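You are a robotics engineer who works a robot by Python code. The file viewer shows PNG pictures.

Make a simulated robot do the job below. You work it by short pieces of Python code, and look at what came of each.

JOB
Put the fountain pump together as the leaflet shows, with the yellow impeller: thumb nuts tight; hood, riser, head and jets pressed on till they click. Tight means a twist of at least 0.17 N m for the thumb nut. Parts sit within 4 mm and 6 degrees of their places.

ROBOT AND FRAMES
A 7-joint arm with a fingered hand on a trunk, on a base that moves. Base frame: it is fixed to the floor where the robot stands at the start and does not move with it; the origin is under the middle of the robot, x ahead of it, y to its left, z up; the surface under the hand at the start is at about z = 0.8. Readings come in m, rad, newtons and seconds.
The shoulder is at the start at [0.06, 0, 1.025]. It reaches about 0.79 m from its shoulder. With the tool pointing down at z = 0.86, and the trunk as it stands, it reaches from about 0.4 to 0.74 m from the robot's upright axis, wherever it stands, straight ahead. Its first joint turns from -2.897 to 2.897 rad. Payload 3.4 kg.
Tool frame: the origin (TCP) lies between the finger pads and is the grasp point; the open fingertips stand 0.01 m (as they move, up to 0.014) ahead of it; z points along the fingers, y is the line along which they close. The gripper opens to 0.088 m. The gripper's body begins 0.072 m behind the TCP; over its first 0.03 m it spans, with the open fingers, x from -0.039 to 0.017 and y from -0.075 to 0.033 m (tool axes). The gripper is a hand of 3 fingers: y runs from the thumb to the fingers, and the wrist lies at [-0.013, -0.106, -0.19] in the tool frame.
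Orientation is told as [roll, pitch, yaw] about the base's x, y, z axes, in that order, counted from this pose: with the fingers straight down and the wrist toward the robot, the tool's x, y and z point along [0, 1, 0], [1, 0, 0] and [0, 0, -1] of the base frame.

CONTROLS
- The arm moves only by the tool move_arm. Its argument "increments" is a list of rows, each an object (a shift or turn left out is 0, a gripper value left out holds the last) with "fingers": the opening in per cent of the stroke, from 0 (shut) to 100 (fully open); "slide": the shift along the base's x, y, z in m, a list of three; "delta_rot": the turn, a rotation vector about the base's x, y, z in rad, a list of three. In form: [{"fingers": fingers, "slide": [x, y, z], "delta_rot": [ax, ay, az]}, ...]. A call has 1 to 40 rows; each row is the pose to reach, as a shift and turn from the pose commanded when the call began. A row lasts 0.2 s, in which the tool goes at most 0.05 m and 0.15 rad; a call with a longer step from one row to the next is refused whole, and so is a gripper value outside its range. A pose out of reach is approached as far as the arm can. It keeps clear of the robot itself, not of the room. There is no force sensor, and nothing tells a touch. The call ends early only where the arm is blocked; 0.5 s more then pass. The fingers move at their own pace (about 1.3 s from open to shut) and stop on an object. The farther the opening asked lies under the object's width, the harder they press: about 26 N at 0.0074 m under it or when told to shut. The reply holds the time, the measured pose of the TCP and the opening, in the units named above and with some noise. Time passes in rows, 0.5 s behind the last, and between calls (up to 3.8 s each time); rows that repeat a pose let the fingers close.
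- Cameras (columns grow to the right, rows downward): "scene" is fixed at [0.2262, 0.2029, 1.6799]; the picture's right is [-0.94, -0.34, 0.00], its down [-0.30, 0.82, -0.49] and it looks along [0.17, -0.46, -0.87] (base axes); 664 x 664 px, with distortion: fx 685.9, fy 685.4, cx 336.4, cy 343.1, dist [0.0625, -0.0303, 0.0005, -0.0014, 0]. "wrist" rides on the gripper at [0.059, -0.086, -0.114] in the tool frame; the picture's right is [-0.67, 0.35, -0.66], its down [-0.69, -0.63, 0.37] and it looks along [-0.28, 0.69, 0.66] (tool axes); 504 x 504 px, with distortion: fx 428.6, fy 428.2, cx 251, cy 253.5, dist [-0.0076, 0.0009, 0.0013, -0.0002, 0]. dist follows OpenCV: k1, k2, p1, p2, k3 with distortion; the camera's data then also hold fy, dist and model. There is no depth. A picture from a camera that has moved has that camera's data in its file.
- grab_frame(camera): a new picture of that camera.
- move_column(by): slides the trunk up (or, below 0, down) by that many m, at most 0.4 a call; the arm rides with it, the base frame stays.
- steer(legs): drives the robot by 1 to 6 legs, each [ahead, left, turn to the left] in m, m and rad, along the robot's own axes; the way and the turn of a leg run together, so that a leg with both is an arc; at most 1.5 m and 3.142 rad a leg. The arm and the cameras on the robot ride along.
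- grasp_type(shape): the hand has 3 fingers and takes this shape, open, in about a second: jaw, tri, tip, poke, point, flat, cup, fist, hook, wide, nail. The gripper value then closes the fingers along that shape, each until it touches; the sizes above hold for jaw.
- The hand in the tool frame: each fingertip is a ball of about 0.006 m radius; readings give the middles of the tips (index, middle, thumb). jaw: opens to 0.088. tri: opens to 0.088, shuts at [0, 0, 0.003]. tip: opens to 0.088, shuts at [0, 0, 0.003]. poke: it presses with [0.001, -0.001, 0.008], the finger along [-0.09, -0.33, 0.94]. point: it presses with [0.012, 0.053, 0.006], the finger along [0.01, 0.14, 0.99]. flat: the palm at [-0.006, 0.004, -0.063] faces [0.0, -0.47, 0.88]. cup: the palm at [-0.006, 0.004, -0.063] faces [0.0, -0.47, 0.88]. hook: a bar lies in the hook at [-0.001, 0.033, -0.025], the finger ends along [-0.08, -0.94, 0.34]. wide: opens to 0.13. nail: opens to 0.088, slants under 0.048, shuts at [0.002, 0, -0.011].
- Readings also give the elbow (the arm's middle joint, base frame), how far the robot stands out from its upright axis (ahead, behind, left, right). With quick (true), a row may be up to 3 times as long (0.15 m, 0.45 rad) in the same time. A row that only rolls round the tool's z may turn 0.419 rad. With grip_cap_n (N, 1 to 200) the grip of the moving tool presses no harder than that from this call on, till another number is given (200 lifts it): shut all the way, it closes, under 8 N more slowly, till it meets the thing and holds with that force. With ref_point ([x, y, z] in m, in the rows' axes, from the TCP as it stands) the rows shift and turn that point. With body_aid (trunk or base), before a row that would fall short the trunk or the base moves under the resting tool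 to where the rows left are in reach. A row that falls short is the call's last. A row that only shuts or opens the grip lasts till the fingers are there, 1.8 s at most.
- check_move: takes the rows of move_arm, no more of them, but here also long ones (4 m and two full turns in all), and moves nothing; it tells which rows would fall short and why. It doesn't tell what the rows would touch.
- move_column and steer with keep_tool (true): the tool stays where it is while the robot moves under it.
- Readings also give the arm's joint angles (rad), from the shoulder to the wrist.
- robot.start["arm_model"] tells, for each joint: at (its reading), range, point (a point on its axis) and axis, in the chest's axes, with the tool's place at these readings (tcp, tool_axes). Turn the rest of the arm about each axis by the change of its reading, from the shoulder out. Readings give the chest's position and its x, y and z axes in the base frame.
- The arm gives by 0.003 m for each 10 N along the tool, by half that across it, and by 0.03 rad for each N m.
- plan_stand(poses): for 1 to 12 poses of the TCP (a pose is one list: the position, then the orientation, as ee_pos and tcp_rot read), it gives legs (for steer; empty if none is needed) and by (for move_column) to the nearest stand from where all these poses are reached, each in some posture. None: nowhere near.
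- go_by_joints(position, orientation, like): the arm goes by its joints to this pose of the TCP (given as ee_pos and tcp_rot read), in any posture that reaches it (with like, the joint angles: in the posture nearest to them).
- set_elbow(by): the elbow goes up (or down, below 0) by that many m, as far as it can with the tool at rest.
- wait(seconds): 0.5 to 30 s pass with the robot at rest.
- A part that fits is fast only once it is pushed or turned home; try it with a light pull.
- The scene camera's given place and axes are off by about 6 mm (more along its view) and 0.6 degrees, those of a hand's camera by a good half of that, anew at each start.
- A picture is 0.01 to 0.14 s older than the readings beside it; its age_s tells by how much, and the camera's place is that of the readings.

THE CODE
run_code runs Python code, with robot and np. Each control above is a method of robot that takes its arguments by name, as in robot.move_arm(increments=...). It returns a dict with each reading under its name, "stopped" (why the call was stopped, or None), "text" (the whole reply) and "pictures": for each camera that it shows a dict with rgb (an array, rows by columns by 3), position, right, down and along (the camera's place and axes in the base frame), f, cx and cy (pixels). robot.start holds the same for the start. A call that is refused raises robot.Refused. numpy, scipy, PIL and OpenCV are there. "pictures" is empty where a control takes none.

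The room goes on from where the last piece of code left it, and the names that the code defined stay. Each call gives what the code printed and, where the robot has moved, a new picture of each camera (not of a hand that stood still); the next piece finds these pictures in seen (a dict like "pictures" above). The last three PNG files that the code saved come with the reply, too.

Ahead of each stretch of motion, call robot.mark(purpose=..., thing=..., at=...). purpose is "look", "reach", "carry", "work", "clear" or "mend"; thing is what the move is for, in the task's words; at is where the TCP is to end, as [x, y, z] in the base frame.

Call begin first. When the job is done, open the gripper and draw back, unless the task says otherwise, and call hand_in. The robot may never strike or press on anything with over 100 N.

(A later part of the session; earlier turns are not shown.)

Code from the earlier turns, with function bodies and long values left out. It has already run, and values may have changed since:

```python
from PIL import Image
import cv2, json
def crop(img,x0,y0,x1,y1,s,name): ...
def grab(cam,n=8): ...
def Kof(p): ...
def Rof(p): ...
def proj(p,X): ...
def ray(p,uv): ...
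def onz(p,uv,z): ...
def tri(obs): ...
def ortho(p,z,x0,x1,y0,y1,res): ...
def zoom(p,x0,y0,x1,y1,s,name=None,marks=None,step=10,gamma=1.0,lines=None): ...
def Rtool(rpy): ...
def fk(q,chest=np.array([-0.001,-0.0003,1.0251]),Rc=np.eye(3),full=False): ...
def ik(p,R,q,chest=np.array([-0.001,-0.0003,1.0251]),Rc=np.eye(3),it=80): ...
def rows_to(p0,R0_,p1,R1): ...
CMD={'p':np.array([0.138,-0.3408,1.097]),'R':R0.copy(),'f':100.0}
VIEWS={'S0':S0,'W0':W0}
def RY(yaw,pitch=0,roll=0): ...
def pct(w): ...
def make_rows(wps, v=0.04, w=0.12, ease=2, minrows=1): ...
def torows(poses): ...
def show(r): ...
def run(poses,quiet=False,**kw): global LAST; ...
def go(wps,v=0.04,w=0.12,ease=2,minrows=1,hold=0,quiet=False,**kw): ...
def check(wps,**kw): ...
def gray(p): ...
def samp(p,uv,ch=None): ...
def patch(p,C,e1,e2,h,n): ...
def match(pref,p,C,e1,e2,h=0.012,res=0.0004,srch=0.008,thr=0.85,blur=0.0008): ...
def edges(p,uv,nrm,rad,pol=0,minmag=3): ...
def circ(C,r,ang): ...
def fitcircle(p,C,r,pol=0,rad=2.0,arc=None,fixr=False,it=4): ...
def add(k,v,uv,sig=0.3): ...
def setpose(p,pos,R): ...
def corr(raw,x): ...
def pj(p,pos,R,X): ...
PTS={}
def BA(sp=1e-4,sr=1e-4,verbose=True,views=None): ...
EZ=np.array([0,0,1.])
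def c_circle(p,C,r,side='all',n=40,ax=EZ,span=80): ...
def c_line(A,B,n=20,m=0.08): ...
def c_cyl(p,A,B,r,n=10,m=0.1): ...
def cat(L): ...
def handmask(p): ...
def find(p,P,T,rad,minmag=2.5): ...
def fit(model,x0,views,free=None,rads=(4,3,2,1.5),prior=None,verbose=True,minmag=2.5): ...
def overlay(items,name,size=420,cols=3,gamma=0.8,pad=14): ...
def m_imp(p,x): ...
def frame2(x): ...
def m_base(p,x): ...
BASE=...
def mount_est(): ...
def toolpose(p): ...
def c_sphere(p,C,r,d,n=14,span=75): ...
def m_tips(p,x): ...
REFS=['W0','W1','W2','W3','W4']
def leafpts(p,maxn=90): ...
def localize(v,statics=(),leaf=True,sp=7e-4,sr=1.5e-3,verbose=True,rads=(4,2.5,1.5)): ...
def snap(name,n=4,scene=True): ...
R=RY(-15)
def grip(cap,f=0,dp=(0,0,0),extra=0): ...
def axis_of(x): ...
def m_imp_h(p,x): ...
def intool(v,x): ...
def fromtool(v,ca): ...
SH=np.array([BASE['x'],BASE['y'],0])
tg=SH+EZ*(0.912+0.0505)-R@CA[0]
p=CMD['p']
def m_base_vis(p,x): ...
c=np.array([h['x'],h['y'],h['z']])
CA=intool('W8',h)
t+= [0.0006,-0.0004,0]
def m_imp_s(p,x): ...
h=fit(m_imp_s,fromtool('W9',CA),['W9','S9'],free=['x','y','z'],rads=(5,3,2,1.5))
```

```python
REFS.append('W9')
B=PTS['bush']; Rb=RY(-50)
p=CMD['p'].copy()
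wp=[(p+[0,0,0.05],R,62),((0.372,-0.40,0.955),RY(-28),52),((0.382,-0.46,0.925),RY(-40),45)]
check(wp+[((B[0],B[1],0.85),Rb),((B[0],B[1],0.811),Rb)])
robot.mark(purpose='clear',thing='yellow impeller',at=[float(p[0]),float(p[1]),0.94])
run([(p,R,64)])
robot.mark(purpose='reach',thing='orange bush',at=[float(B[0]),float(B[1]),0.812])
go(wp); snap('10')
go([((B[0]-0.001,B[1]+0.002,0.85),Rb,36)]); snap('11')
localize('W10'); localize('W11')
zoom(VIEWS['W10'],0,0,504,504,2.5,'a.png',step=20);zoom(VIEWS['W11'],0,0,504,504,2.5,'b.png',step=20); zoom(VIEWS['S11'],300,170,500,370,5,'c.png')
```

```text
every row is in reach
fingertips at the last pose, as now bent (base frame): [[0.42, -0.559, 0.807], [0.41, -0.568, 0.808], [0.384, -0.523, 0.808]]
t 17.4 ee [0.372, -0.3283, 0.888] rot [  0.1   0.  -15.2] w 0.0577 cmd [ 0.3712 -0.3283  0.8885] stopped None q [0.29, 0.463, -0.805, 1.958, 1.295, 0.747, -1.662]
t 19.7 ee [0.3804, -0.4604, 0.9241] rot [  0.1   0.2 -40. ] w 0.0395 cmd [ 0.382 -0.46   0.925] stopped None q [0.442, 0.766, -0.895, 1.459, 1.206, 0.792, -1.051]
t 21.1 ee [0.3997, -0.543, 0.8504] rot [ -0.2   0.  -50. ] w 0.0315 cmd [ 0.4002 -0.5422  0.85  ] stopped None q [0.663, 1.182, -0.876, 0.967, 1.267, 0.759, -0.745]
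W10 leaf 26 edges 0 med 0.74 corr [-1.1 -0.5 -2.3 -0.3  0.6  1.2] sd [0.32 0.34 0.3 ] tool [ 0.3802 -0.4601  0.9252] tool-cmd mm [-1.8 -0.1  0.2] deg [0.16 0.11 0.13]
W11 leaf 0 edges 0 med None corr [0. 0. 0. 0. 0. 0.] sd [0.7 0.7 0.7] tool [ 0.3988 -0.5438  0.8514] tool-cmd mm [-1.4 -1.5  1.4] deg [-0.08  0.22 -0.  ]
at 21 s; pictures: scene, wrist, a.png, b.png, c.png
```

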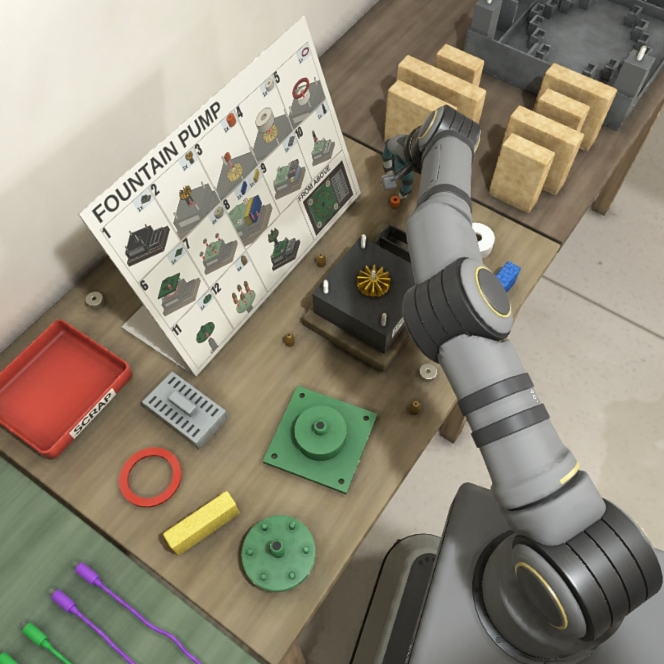

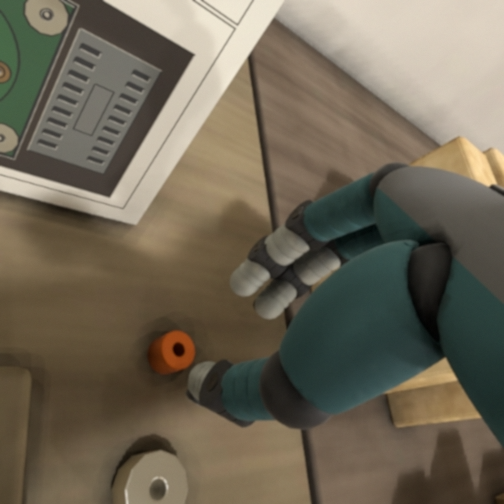

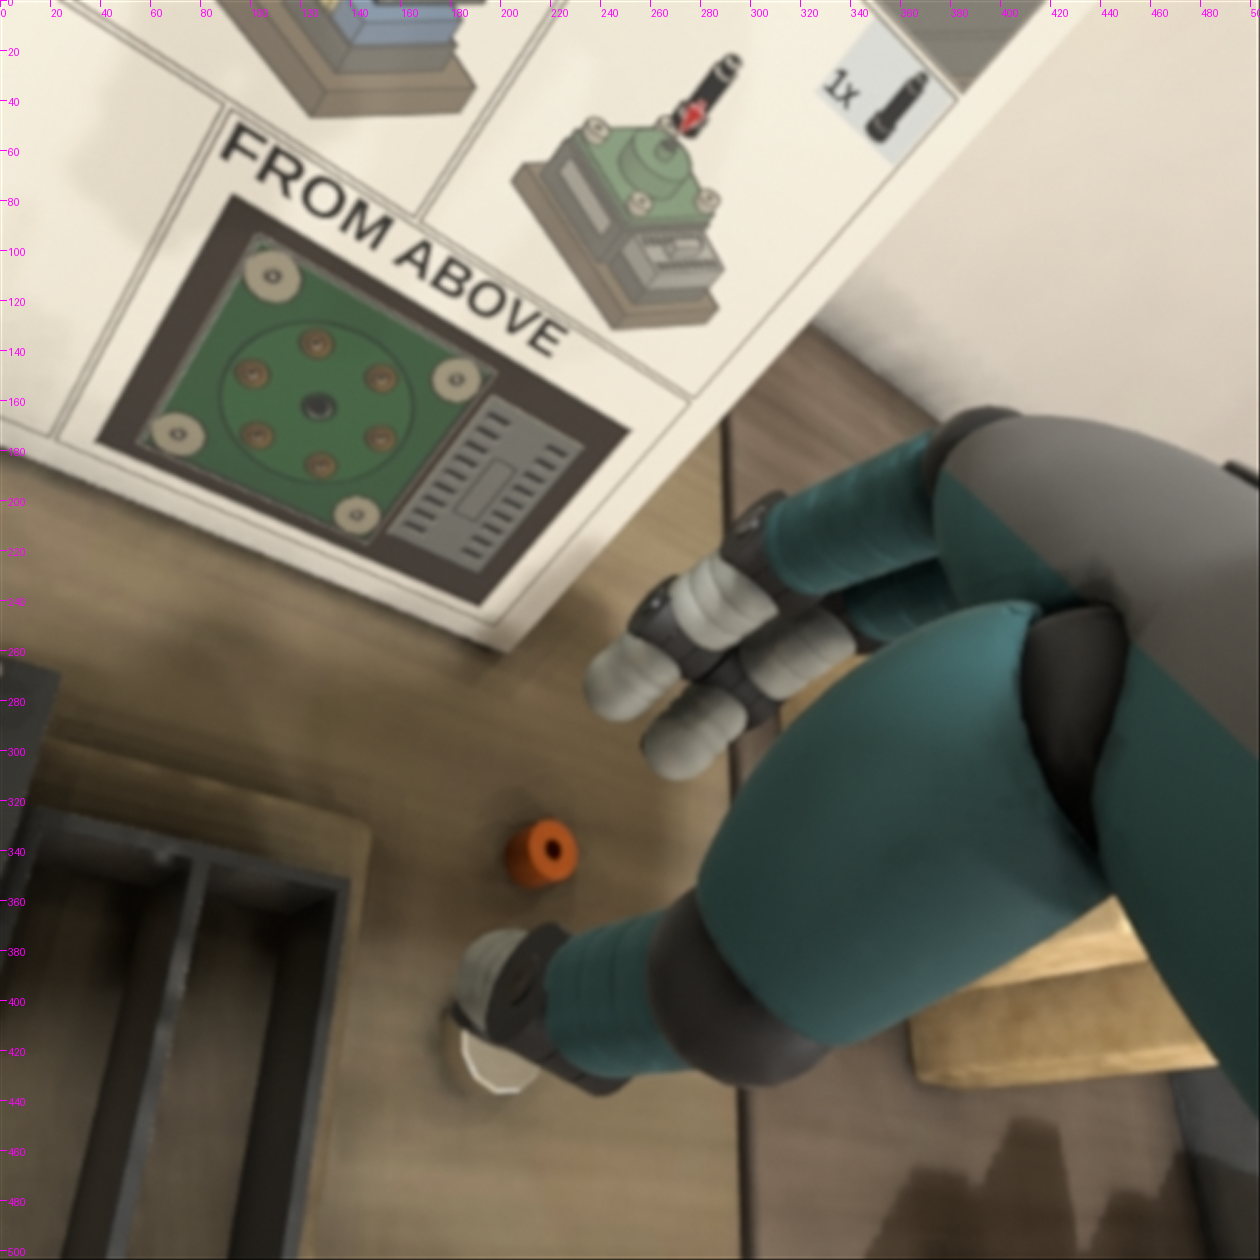

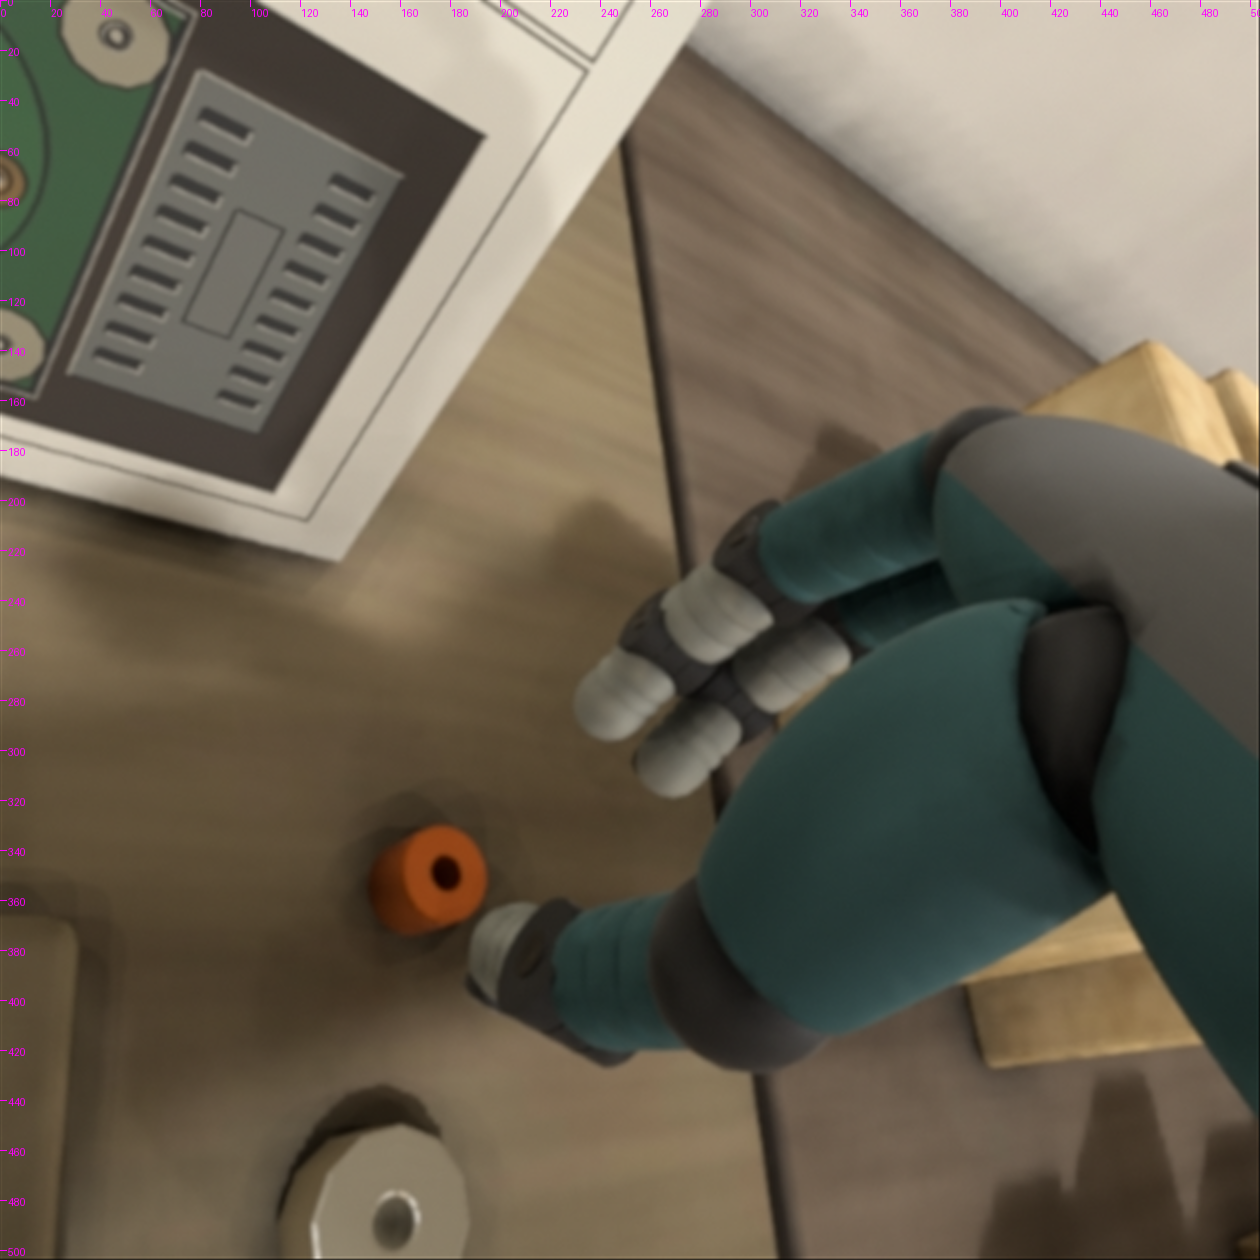

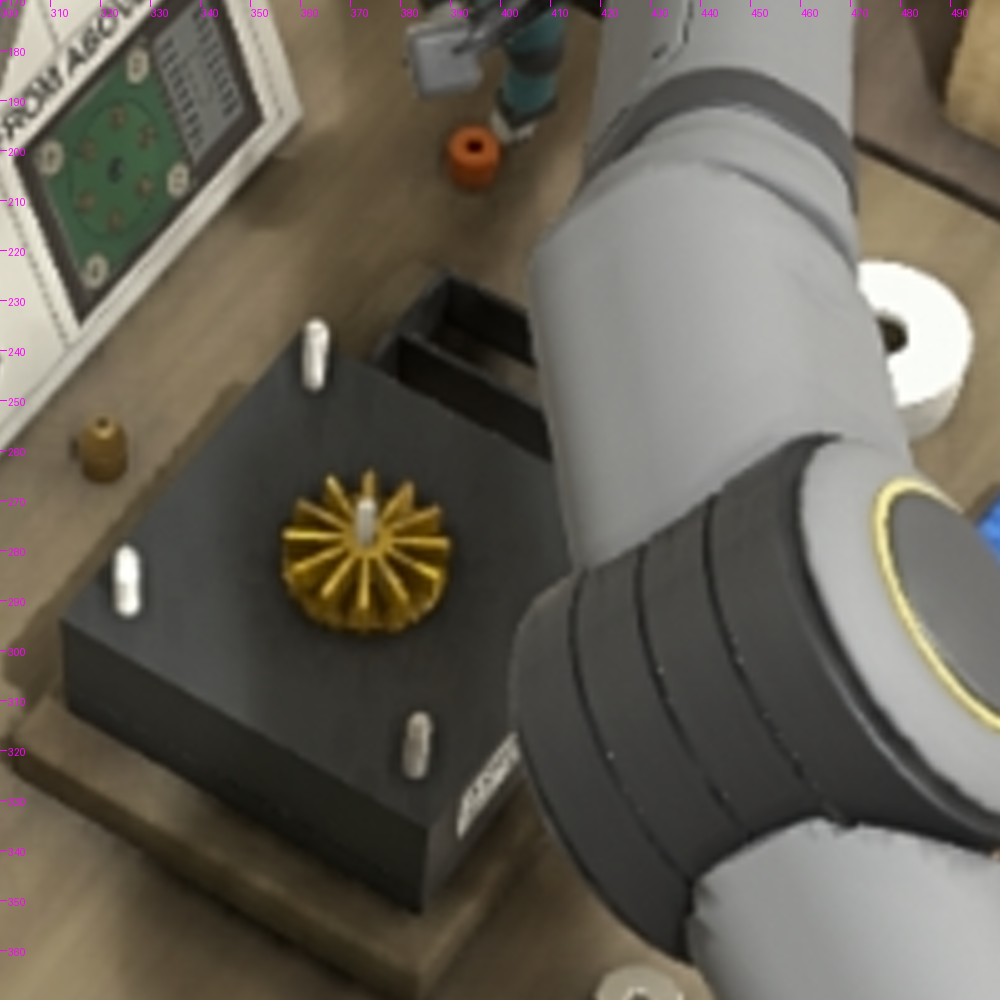

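```python
def m_cyl(p,x):
    # hollow upright cylinder: top centre x,y,z; radius r; bore rb; height h
    c=np.array([x['x'],x['y'],x['z']]); a=axis_of(x)
    L=[c_circle(p,c,x['r'],'far',ax=a,n=24,span=85),c_circle(p,c-a*x['h'],x['r'],'near',ax=a,n=24,span=75),c_cyl(p,c-a*x['h'],c,x['r'],n=8)]
    if x['rb']>0: L.append(c_circle(p,c,x['rb'],ax=a,n=24))
    return L
def tight(v):
    # hand mask for small openings: leaves the space between the fingertips free
    M=np.zeros((504,504),np.uint8); p=VIEWS[v]; t,Rt=toolpose(p); f=np.array(p['rd']['fingertips'])
    uv=proj(p,t+f@Rt.T); d=np.linalg.norm(t+f@Rt.T-p['position'],axis=1); r=0.0068*430/d+1
    cv2.fillPoly(M,[np.array([[504,180],[420,158],[370,158],[365,235],[310,282],[284,322],[274,355],[257,380],[262,422],[300,440],[335,425],[440,370],[504,450]],np.int32)],1)
    for a,b,rr in [(uv[0],(300,222),r[0]),(uv[1],(325,262),r[1]),(uv[2],(285,395),r[2]+3),((300,222),(380,190),24),((325,262),(380,235),22)]:
        cv2.line(M,tuple(int(q) for q in a),tuple(int(q) for q in b),1,int(2*rr))
    p['mask']=M; return M
for v in VIEWS:
    if v[0]=='W': tight(v)
BUSH=fit(m_cyl,dict(x=B[0],y=B[1],z=B[2],r=0.0075,rb=0.0026,h=0.012),['S0','W2','W7','W8','W9','W10'])
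REFS.append('W10')
localize('W11',[(m_cyl,BUSH)])
overlay([(v,m_cyl,BUSH) for v in ['S0','W2','W7','W9','W10','W11']],'a.png')
im=VIEWS['W11']['rgb'].copy(); im[VIEWS['W11']['mask']>0]//=2; im[:,:,0]+=VIEWS['W11']['mask']*60; Image.fromarray(im).save('b.png')
```

```text
{'x': (0.4015, 0.0), 'y': (-0.5451, 0.0001), 'z': (0.8119, 0.0001), 'r': (0.0078, 0.0), 'rb': (0.0026, 0.0), 'h': (0.0122, 0.0001)} n 525 med 0.14
W11 leaf 0 edges 83 med 0.38 corr [-1.2 -1.2  1.  -1.3  1.  -0.5] sd [0.27 0.28 0.5 ] tool [ 0.4007 -0.5436  0.8503] tool-cmd mm [ 0.5 -1.4  0.3] deg [-0.04  0.14  0.04]
at 21 s; pictures: a.png, b.png
```

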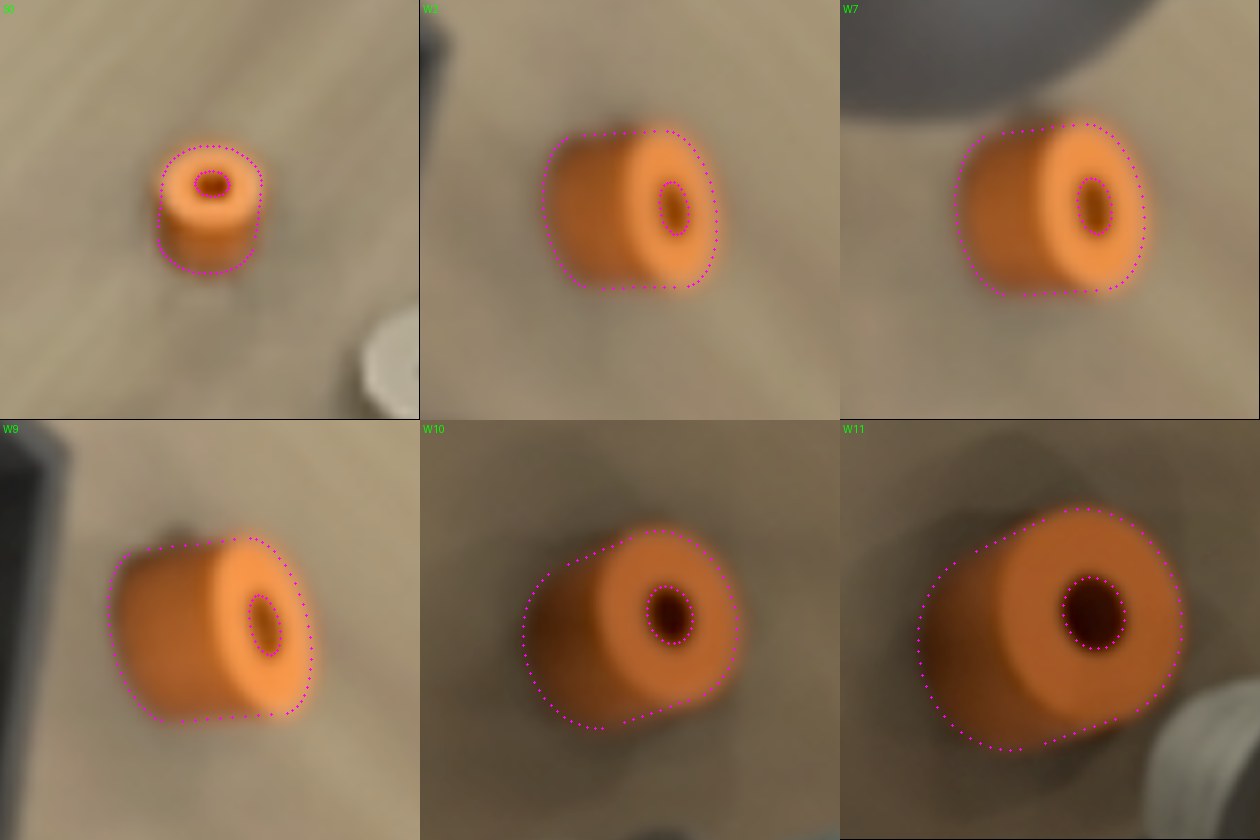

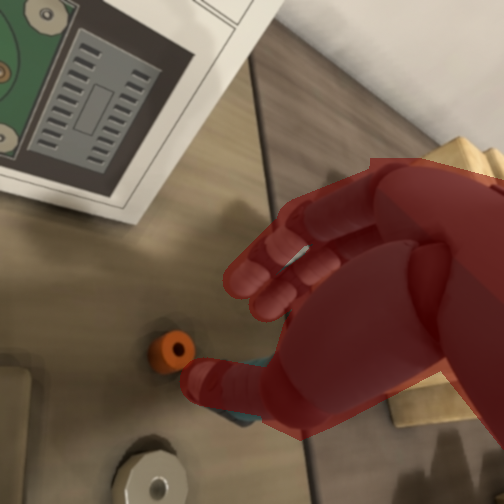

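```python
_snap2=snap
def snap(name,n=4,scene=True):
    p=_snap2(name,n,scene); tight('W'+name); return p
def cen3(x): return np.array([x['x'],x['y'],x['z']])
g=np.array([BUSH['x'],BUSH['y'],0.811])+Rb@np.array([0.002,-0.0007,0])+[0,0.0007,0]
go([((g[0],g[1],0.828),Rb,33),(g,Rb,30)],v=0.015); snap('12')
localize('W12',[(m_cyl,BUSH)],leaf=False); print(intool('W12',BUSH))
overlay([(v,m_cyl,BUSH) for v in ['W12']],'a.png',size=600,pad=60)
```

```text
t 22.2 ee [0.4029, -0.5419, 0.8117] rot [ -0.2   0.  -50. ] w 0.0266 cmd [ 0.4026 -0.5426  0.811 ] stopped None q [0.684, 1.248, -0.822, 0.949, 1.295, 0.693, -0.778]
W12 leaf 0 edges 67 med 0.32 corr [-0.9 -0.6  0.2 -0.4  0.9 -0.2] sd [0.23 0.24 0.52] tool [ 0.4036 -0.5433  0.8114] tool-cmd mm [ 1.  -0.7  0.4] deg [-0.04  0.19 -0.03]
(array([-0.0028,  0.    , -0.0005]), array([-0.003 , -0.0017, -1.    ]))
at 22 s; pictures: scene, wrist, a.png
```

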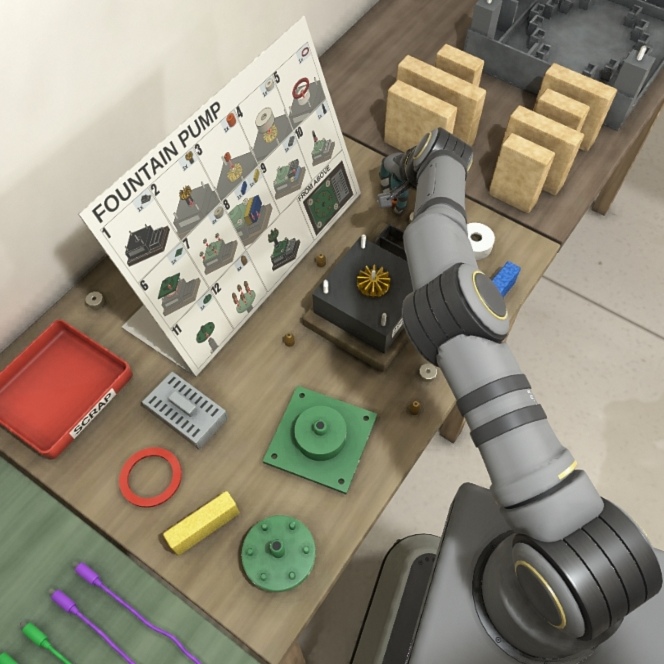

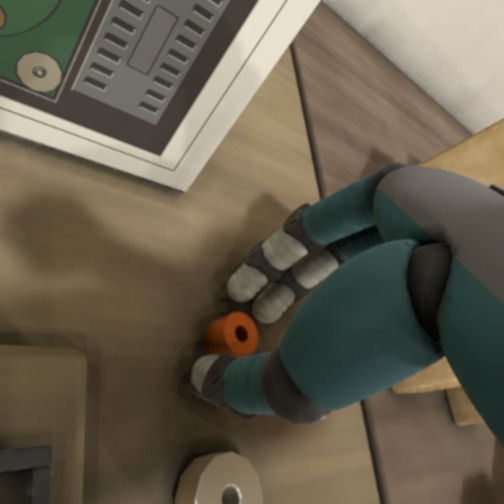

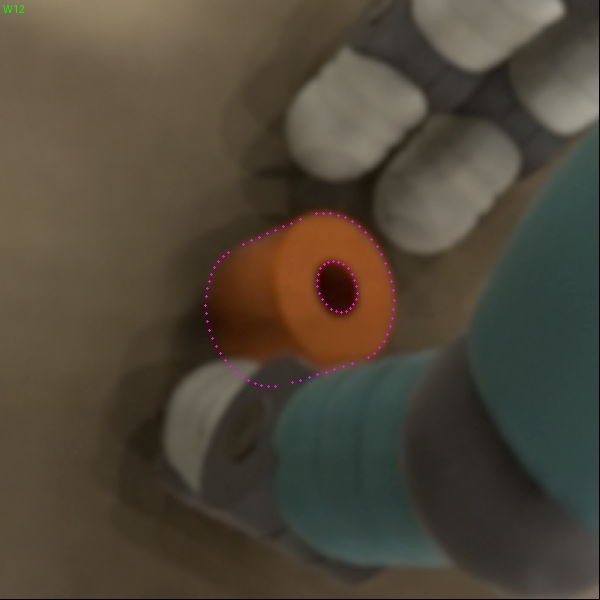

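```python
CA=intool('W12',BUSH)
grip(8,dp=Rb@np.array([-0.0008,0,0])); snap('13')
def held(v,model,dims,CA,views=None,rads=(5,3,2,1.5),zs=0.0007,ts=0.03,**kw):
    x=dict(dims); x.update(fromtool(v,CA))
    pr={'z':(x['z'],zs/4),'tx':(x['tx'],ts/4),'ty':(x['ty'],ts/4)}
    h=fit(model,x,views or [v],free=['x','y','z','tx','ty'],rads=rads,prior=pr,**kw); ca=intool(v,h); print('in tool',ca)
    return h,ca
h,CA=held('W13',m_cyl,BUSH,(CA[0]+[0.0008,0,0],CA[1]))
overlay([(v,m_cyl,h) for v in ['W13']],'a.png',size=600,pad=40)
```

```text
t 23.8 ee [0.403, -0.5428, 0.8108] rot [ -0.2   0.  -50. ] w 0.0071 cmd [ 0.402  -0.5431  0.811 ] stopped None q [0.686, 1.25, -0.822, 0.948, 1.295, 0.691, -0.778]
tips [[0.0057, 0.0098, 0.0043], [-0.0086, 0.0108, 0.003], [-0.0004, -0.011, 0.0029]]
{'x': (0.4013, 0.0001), 'y': (-0.5469, 0.0002), 'z': (0.8115, 0.0002), 'tx': (0.054, 0.0115), 'ty': (0.0065, 0.0097)} n 18 med 0.13
in tool (array([-0.0024,  0.0021, -0.0005]), array([ 0.043 ,  0.0307, -0.9986]))
at 24 s; pictures: scene, wrist, a.png
```

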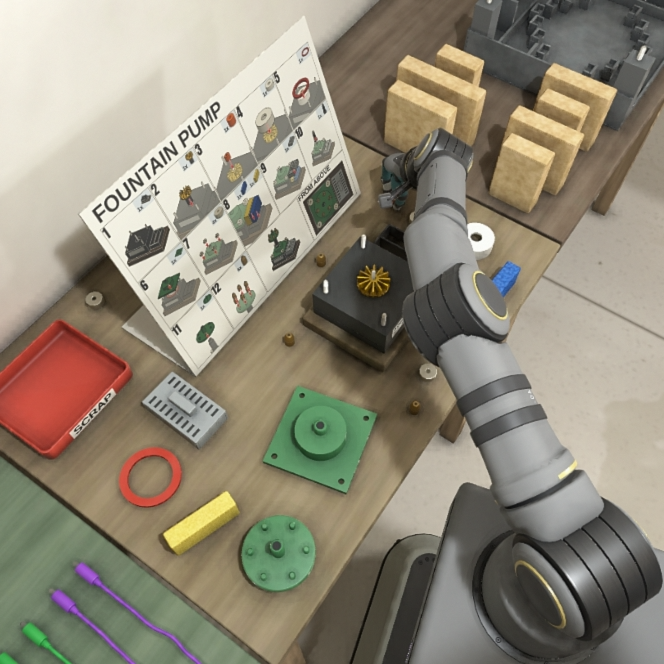

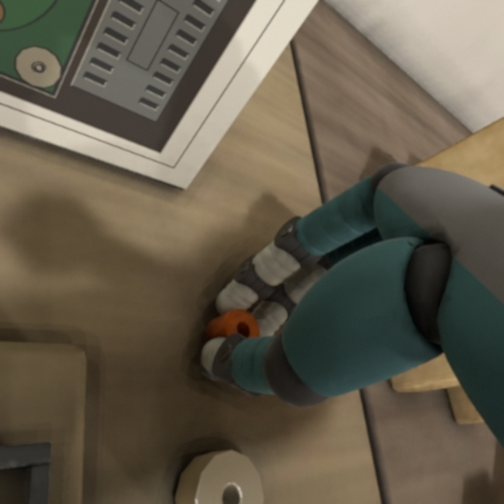

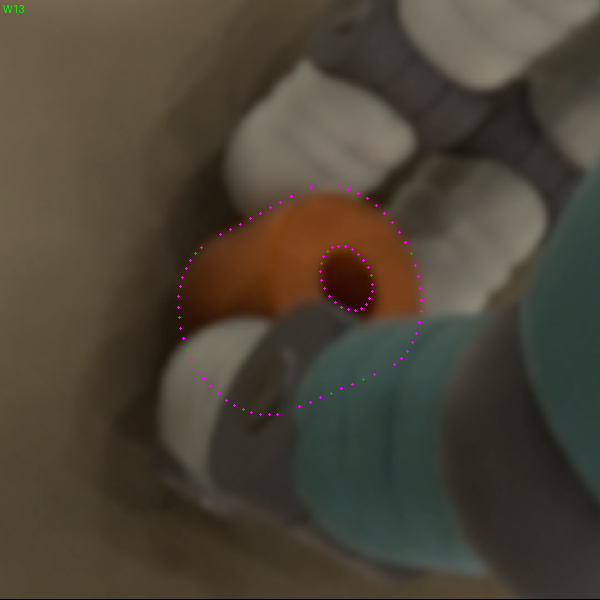

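```python
def thumbmask(v,top=22):
    M=np.zeros((504,504),np.uint8); p=VIEWS[v]; t,Rt=toolpose(p); f=np.array(p['rd']['fingertips'])
    u,w=proj(p,t+f@Rt.T)[2]
    cv2.circle(M,(int(u),int(w)),21,1,-1)
    cv2.fillPoly(M,[np.array([[u,w-top],[u+20,w-top-3],[272,min(w-top-1,362)],[280,322],[310,280],[365,235],[370,158],[504,160],[504,450],[440,372],[335,428],[300,442],[u+20,w+38],[u-5,w+24]],np.int32)],1)
    p['mask']=M
thumbmask('W13'); h,CA=held('W13',m_cyl,BUSH,(CA[0],np.array([0,0,-1.])))
R=RY(-20)
tg=SH+EZ*(0.911+0.012)-R@CA[0]
robot.mark(purpose='carry',thing='orange bush',at=[float(tg[0]),float(tg[1]),0.903])
p=CMD['p']
go([(p+[-0.003,0.006,0.06],RY(-48)),((0.385,-0.46,0.93),RY(-36)),((tg[0]+0.002,tg[1]-0.018,0.937),R),(tg,R)],v=0.035)
snap('14')
IMPS=dict(x=SH[0],y=SH[1],z=0.8905,tx=0,ty=0)
localize('W14',[(m_base_vis,BASE)]); thumbmask('W14')
h,CA=held('W14',m_cyl,BUSH,CA,['W14','S14'])
def err(h,H,T=None):
    T=SH if T is None else T; c=cen3(h); b=c-H*axis_of(h); print('top err mm',np.round(1000*(c-T)[:2],2),'z',round(c[2],4),'| bottom err mm',np.round(1000*(b-T)[:2],2),'z',round(b[2],4),'tilt deg',np.round(np.degrees([h['tx'],h['ty']]),1)); return b-T
err(h,0.012)
IMPS=fit(m_imp_s,IMPS,['W14','S14','S11'],free=['x','y','z'])
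overlay([(v,m_cyl,h) for v in ['W14','S14']]+[(v,m_imp_s,IMPS) for v in ['W14','S14']],'a.png',size=600,cols=2,pad=25)
```

```text
{'x': (0.4008, 0.0001), 'y': (-0.5469, 0.0002), 'z': (0.8114, 0.0002), 'tx': (0.0174, 0.0109), 'ty': (0.0056, 0.0086)} n 46 med 0.26
in tool (array([-0.0027,  0.0018, -0.0004]), array([ 0.0145,  0.0079, -0.9999]))
t 26.5 ee [0.3707, -0.3277, 0.9215] rot [ -0.3   0.1 -19.8] w 0.0069 cmd [ 0.3695 -0.3271  0.9226] stopped None q [0.175, 0.379, -0.901, 1.957, 1.162, 0.707, -1.461]
W14 leaf 90 edges 67 med 0.35 corr [-0.   0.6 -0.1 -0.4 -1.4 -1.3] sd [0.16 0.15 0.08] tool [ 0.3713 -0.3277  0.9212] tool-cmd mm [ 1.8 -0.6 -1.5] deg [-0.26  0.09  0.15]
{'x': (0.3718, 0.0001), 'y': (-0.3311, 0.0002), 'z': (0.9226, 0.0003), 'tx': (0.0416, 0.0138), 'ty': (0.015, 0.0059)} n 121 med 0.16
in tool (array([-0.0031,  0.0015, -0.0015]), array([ 0.0233,  0.034 , -0.9991]))
top err mm [ 1.52 -0.82] z 0.9226 | bottom err mm [ 1.02 -1.  ] z 0.9107 tilt deg [2.4 0.9]
{'x': (0.3691, 0.0001), 'y': (-0.3299, 0.0002), 'z': (0.8925, 0.0004)} n 119 med 0.21
at 27 s; pictures: scene, wrist, a.png
```

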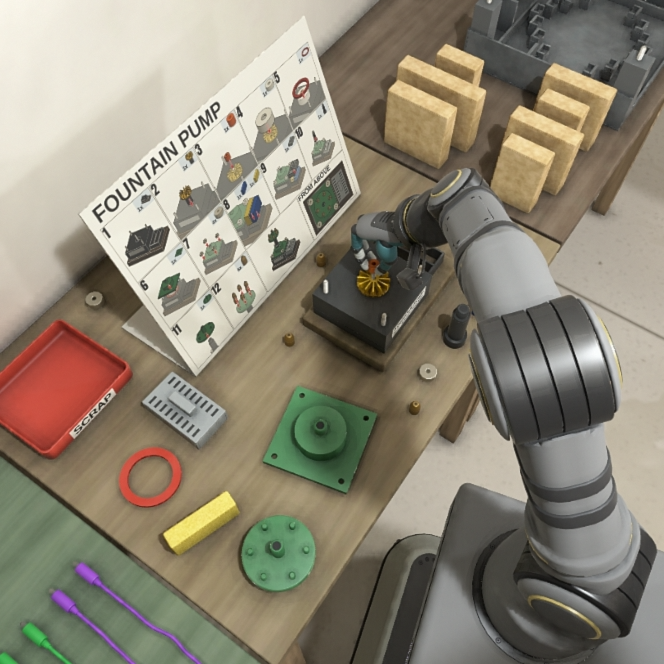

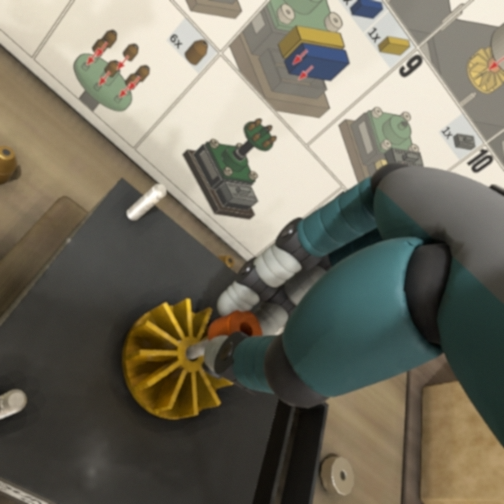

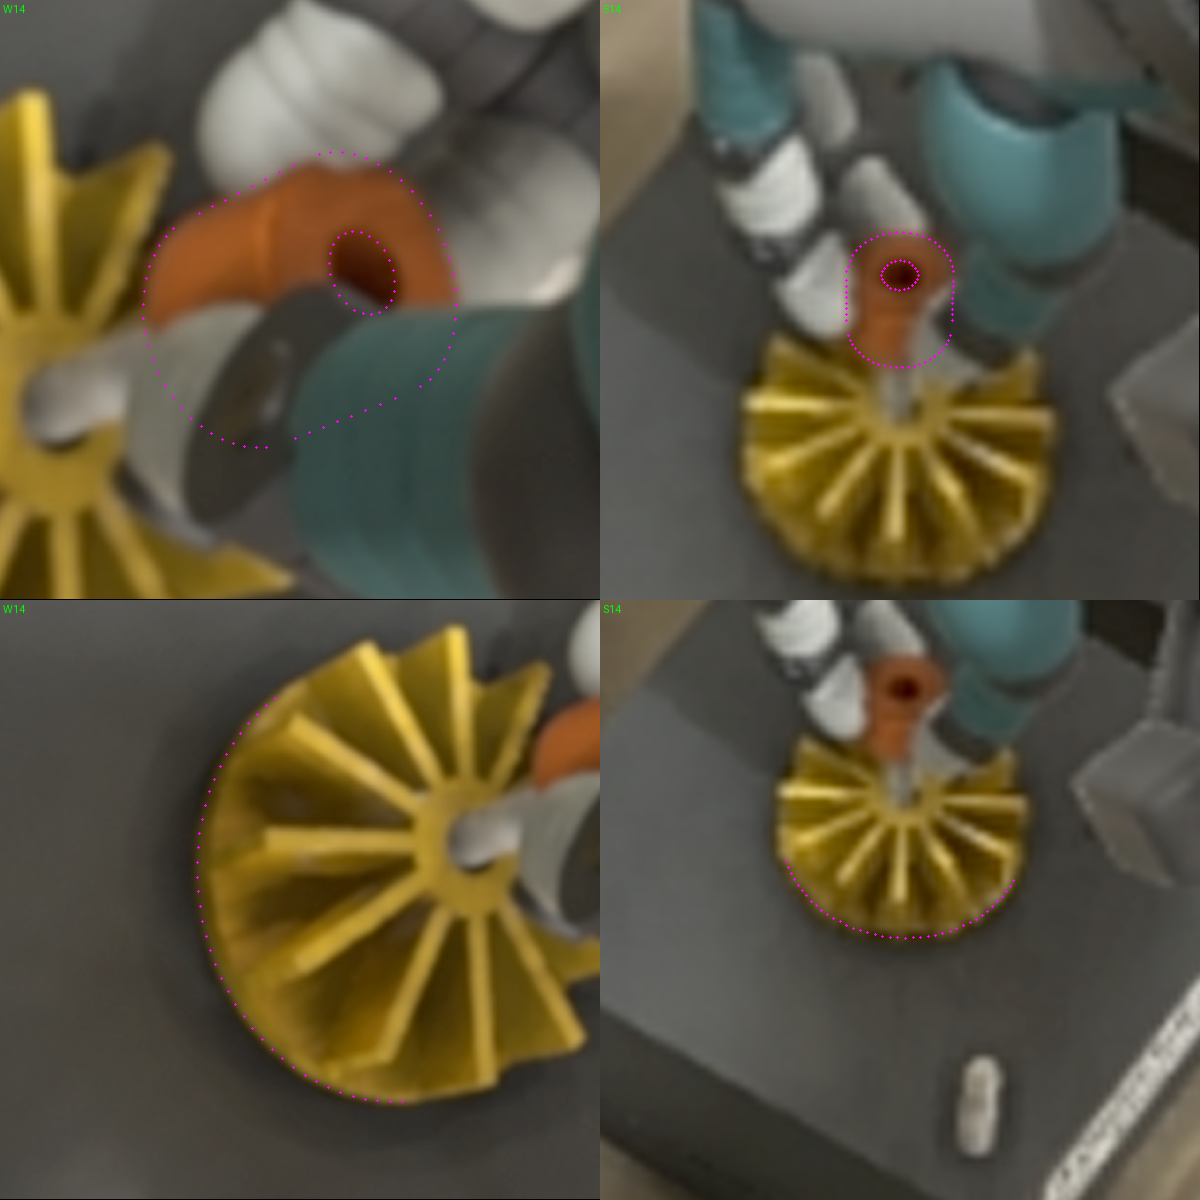

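```python
snap('15'); localize('W15',[(m_base_vis,BASE)]); thumbmask('W15'); print(VIEWS['W15']['raw'][0],VIEWS['W14']['raw'][0])
def m_shaft(p,x):
    c=np.array([x['x'],x['y'],0]); return [c_cyl(p,c+EZ*0.894,c+EZ*0.904,x['r'],n=14),c_circle(p,c+EZ*x['z'],x['r']*0.7,'far',8,span=40)]
for v in ['W9']: thumbmask(v)
s=fit(m_shaft,dict(x=SH[0],y=SH[1],r=0.0026,z=0.9068),['W9','W0','W1','S0','W15'],rads=(2,1.5,1.5))
overlay([(v,m_shaft,s) for v in ['W9','W0','W1','S0','W15']],'a.png',pad=10)
```

```text
W15 leaf 90 edges 65 med 0.35 corr [ 0.   0.6 -0.1 -0.4 -1.4 -1.3] sd [0.16 0.15 0.08] tool [ 0.3714 -0.3277  0.9212] tool-cmd mm [ 1.9 -0.6 -1.5] deg [-0.26  0.1   0.15]
[ 0.3109 -0.2426  1.0345] [ 0.3109 -0.2426  1.0345]
{'x': (0.3702, 0.0001), 'y': (-0.3301, 0.0001), 'r': (0.0027, 0.0), 'z': (0.9068, 0.0001)} n 154 med 0.15
at 27 s; pictures: a.png
```

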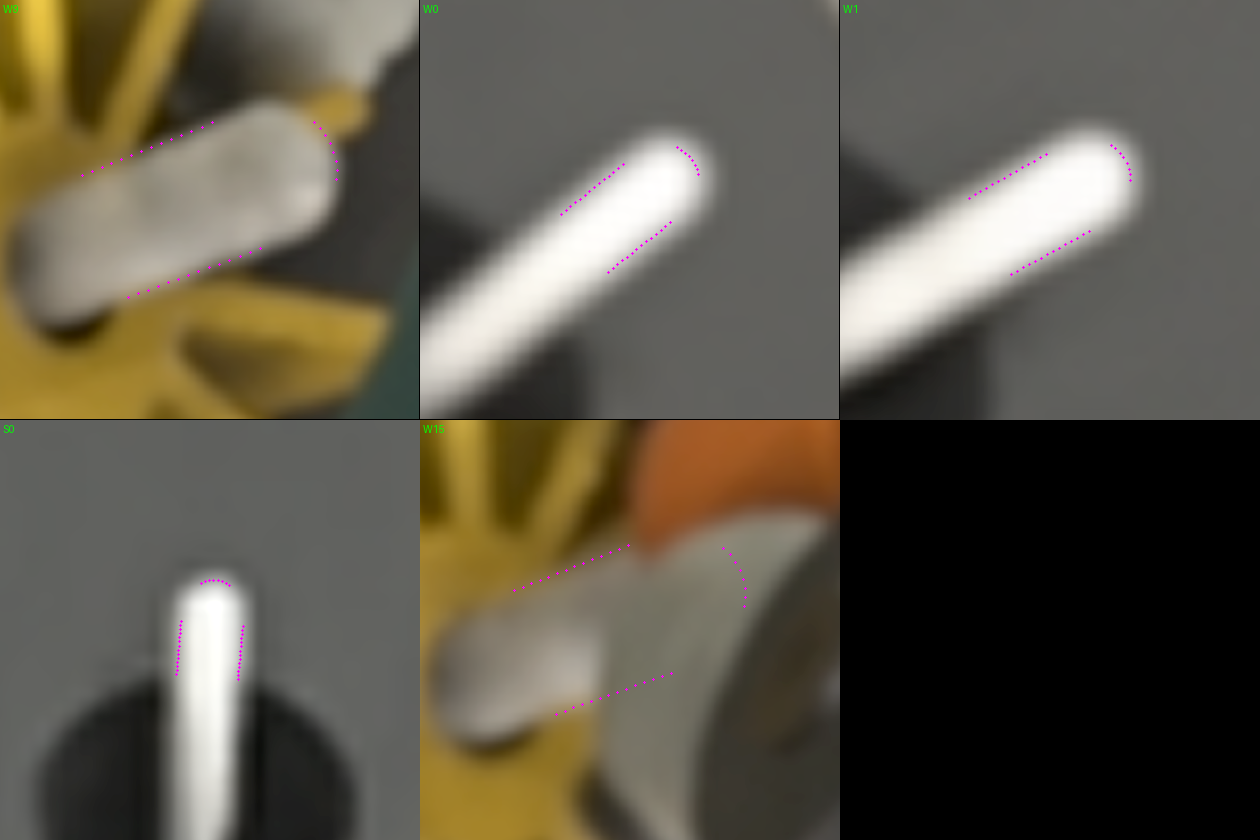

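```python
SH=np.array([0.3702,-0.3302,0])
go([(CMD['p']+[-0.0010,0.0009,-0.0015],R)],minrows=2,hold=1)
snap('16'); localize('W16',[(m_base_vis,BASE)]); thumbmask('W16')
h,CA=held('W16',m_cyl,BUSH,CA,['W16','S16']); e=err(h,0.012)
overlay([(v,m_cyl,h) for v in ['W16','S16']],'a.png',size=600,cols=2,pad=25)
```

```text
t 27.2 ee [0.3698, -0.3269, 0.9198] rot [ -0.3   0.1 -19.9] w 0.0069 cmd [ 0.3685 -0.3262  0.9211] stopped None q [0.176, 0.375, -0.899, 1.963, 1.166, 0.703, -1.464]
W16 leaf 90 edges 79 med 0.35 corr [ 0.   0.3 -0.8 -1.6  0.3 -0.9] sd [0.15 0.14 0.08] tool [ 0.3699 -0.3269  0.9197] tool-cmd mm [ 1.4 -0.6 -1.5] deg [-0.13  0.15  0.13]
{'x': (0.3704, 0.0001), 'y': (-0.3303, 0.0001), 'z': (0.9211, 0.0001), 'tx': (0.0499, 0.0106), 'ty': (0.0122, 0.0062)} n 122 med 0.25
in tool (array([-0.0031,  0.0016, -0.0015]), array([ 0.0253,  0.0411, -0.9988]))
top err mm [ 0.17 -0.09] z 0.9211 | bottom err mm [-0.43 -0.24] z 0.9092 tilt deg [2.9 0.7]
at 27 s; pictures: scene, wrist, a.png
```

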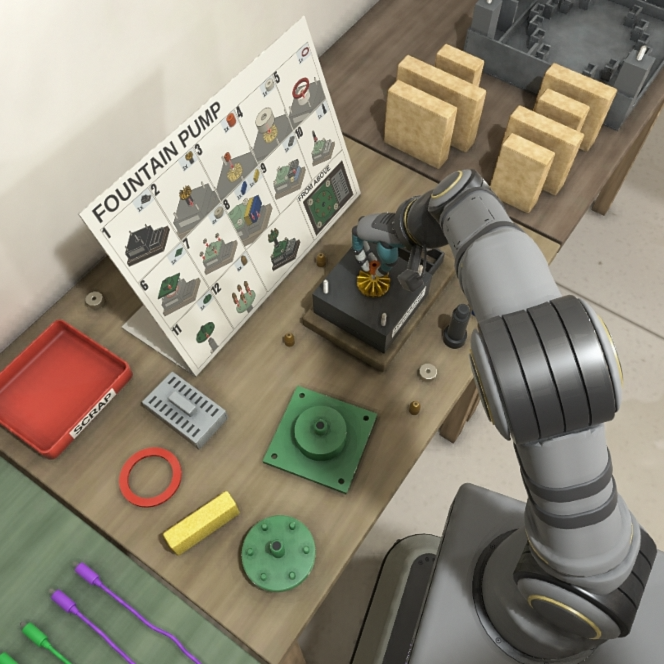

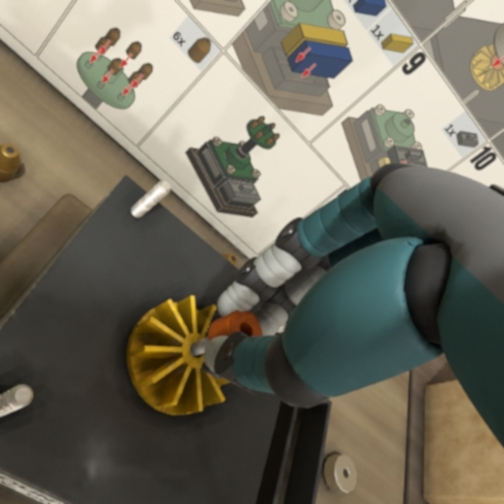

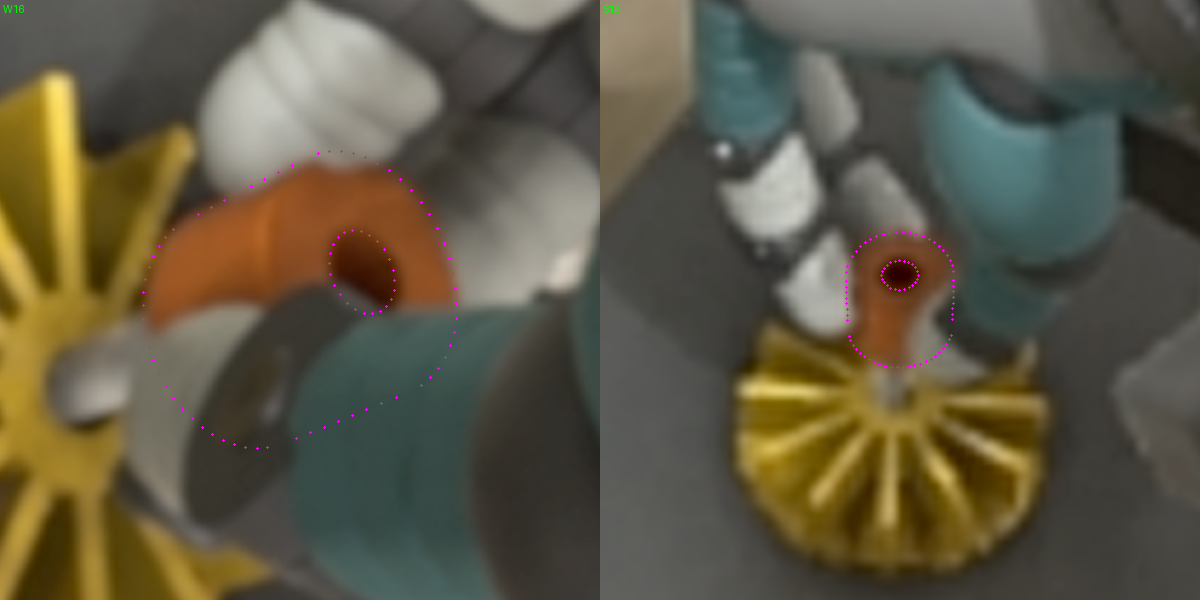

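```python
go([(CMD['p']+[0.0003,0.0001,-0.007],R)],v=0.003,ease=0)
snap('17'); localize('W17',[(m_base_vis,BASE)]); thumbmask('W17')
h,CA2=held('W17',m_cyl,BUSH,CA,['W17','S17']); e=err(h,0.012)
if np.linalg.norm(CA2[0]-CA[0])<0.0012:
    go([(CMD['p']+[-e[0]*0.5,-e[1]*0.5,0.8922-e[2]],R)],v=0.004,ease=0)
    snap('18'); localize('W18',[(m_base_vis,BASE)]); thumbmask('W18')
    h2,CA2=held('W18',m_cyl,BUSH,CA2,['W18','S18']); e=err(h2,0.012)
    overlay([(v,m_cyl,h) for v in ['W17','S17']]+[(v,m_cyl,h2) for v in ['W18','S18']],'a.png',size=500,cols=2,pad=25)
else: overlay([(v,m_cyl,h) for v in ['W17','S17']],'a.png',size=600,cols=2,pad=25)
```

```text
t 28.4 ee [0.3706, -0.3269, 0.9137] rot [ -0.3   0.1 -19.9] w 0.0069 cmd [ 0.3688 -0.3261  0.9141] stopped None q [0.19, 0.387, -0.883, 1.97, 1.192, 0.696, -1.491]
W17 leaf 89 edges 80 med 0.37 corr [-0.9  0.1 -0.2  0.4 -1.6 -1.8] sd [0.15 0.14 0.08] tool [ 0.3698 -0.3269  0.9135] tool-cmd mm [ 1.  -0.8 -0.6] deg [-0.16  0.16  0.16]
{'x': (0.3703, 0.0001), 'y': (-0.3305, 0.0001), 'z': (0.915, 0.0001), 'tx': (0.0532, 0.0073), 'ty': (0.0147, 0.0069)} n 125 med 0.21
in tool (array([-0.0032,  0.0017, -0.0015]), array([ 0.0283,  0.0434, -0.9987]))
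top err mm [ 0.12 -0.3 ] z 0.915 | bottom err mm [-0.52 -0.47] z 0.903 tilt deg [3.  0.8]
t 29.3 ee [0.3689, -0.327, 0.9034] rot [ -0.3   0.1 -19.9] w 0.0069 cmd [ 0.3691 -0.3259  0.9033] stopped None q [0.211, 0.405, -0.86, 1.984, 1.236, 0.686, -1.536]
W18 leaf 74 edges 87 med 0.35 corr [-1.2 -0.3 -1.7 -1.8 -1.5 -1. ] sd [0.15 0.13 0.09] tool [ 0.3695 -0.3259  0.9035] tool-cmd mm [ 0.5 -0.   0.1] deg [-0.14  0.15  0.14]
{'x': (0.37, 0.0001), 'y': (-0.3296, 0.0001), 'z': (0.9049, 0.0002), 'tx': (0.0096, 0.0152), 'ty': (0.043, 0.0103)} n 116 med 0.42
in tool (array([-0.0033,  0.0017, -0.0014]), array([ 0.0403, -0.0073, -0.9992]))
top err mm [-0.19  0.62] z 0.9049 | bottom err mm [-0.31  0.1 ] z 0.8929 tilt deg [0.5 2.5]
at 29 s; pictures: scene, wrist, a.png
```

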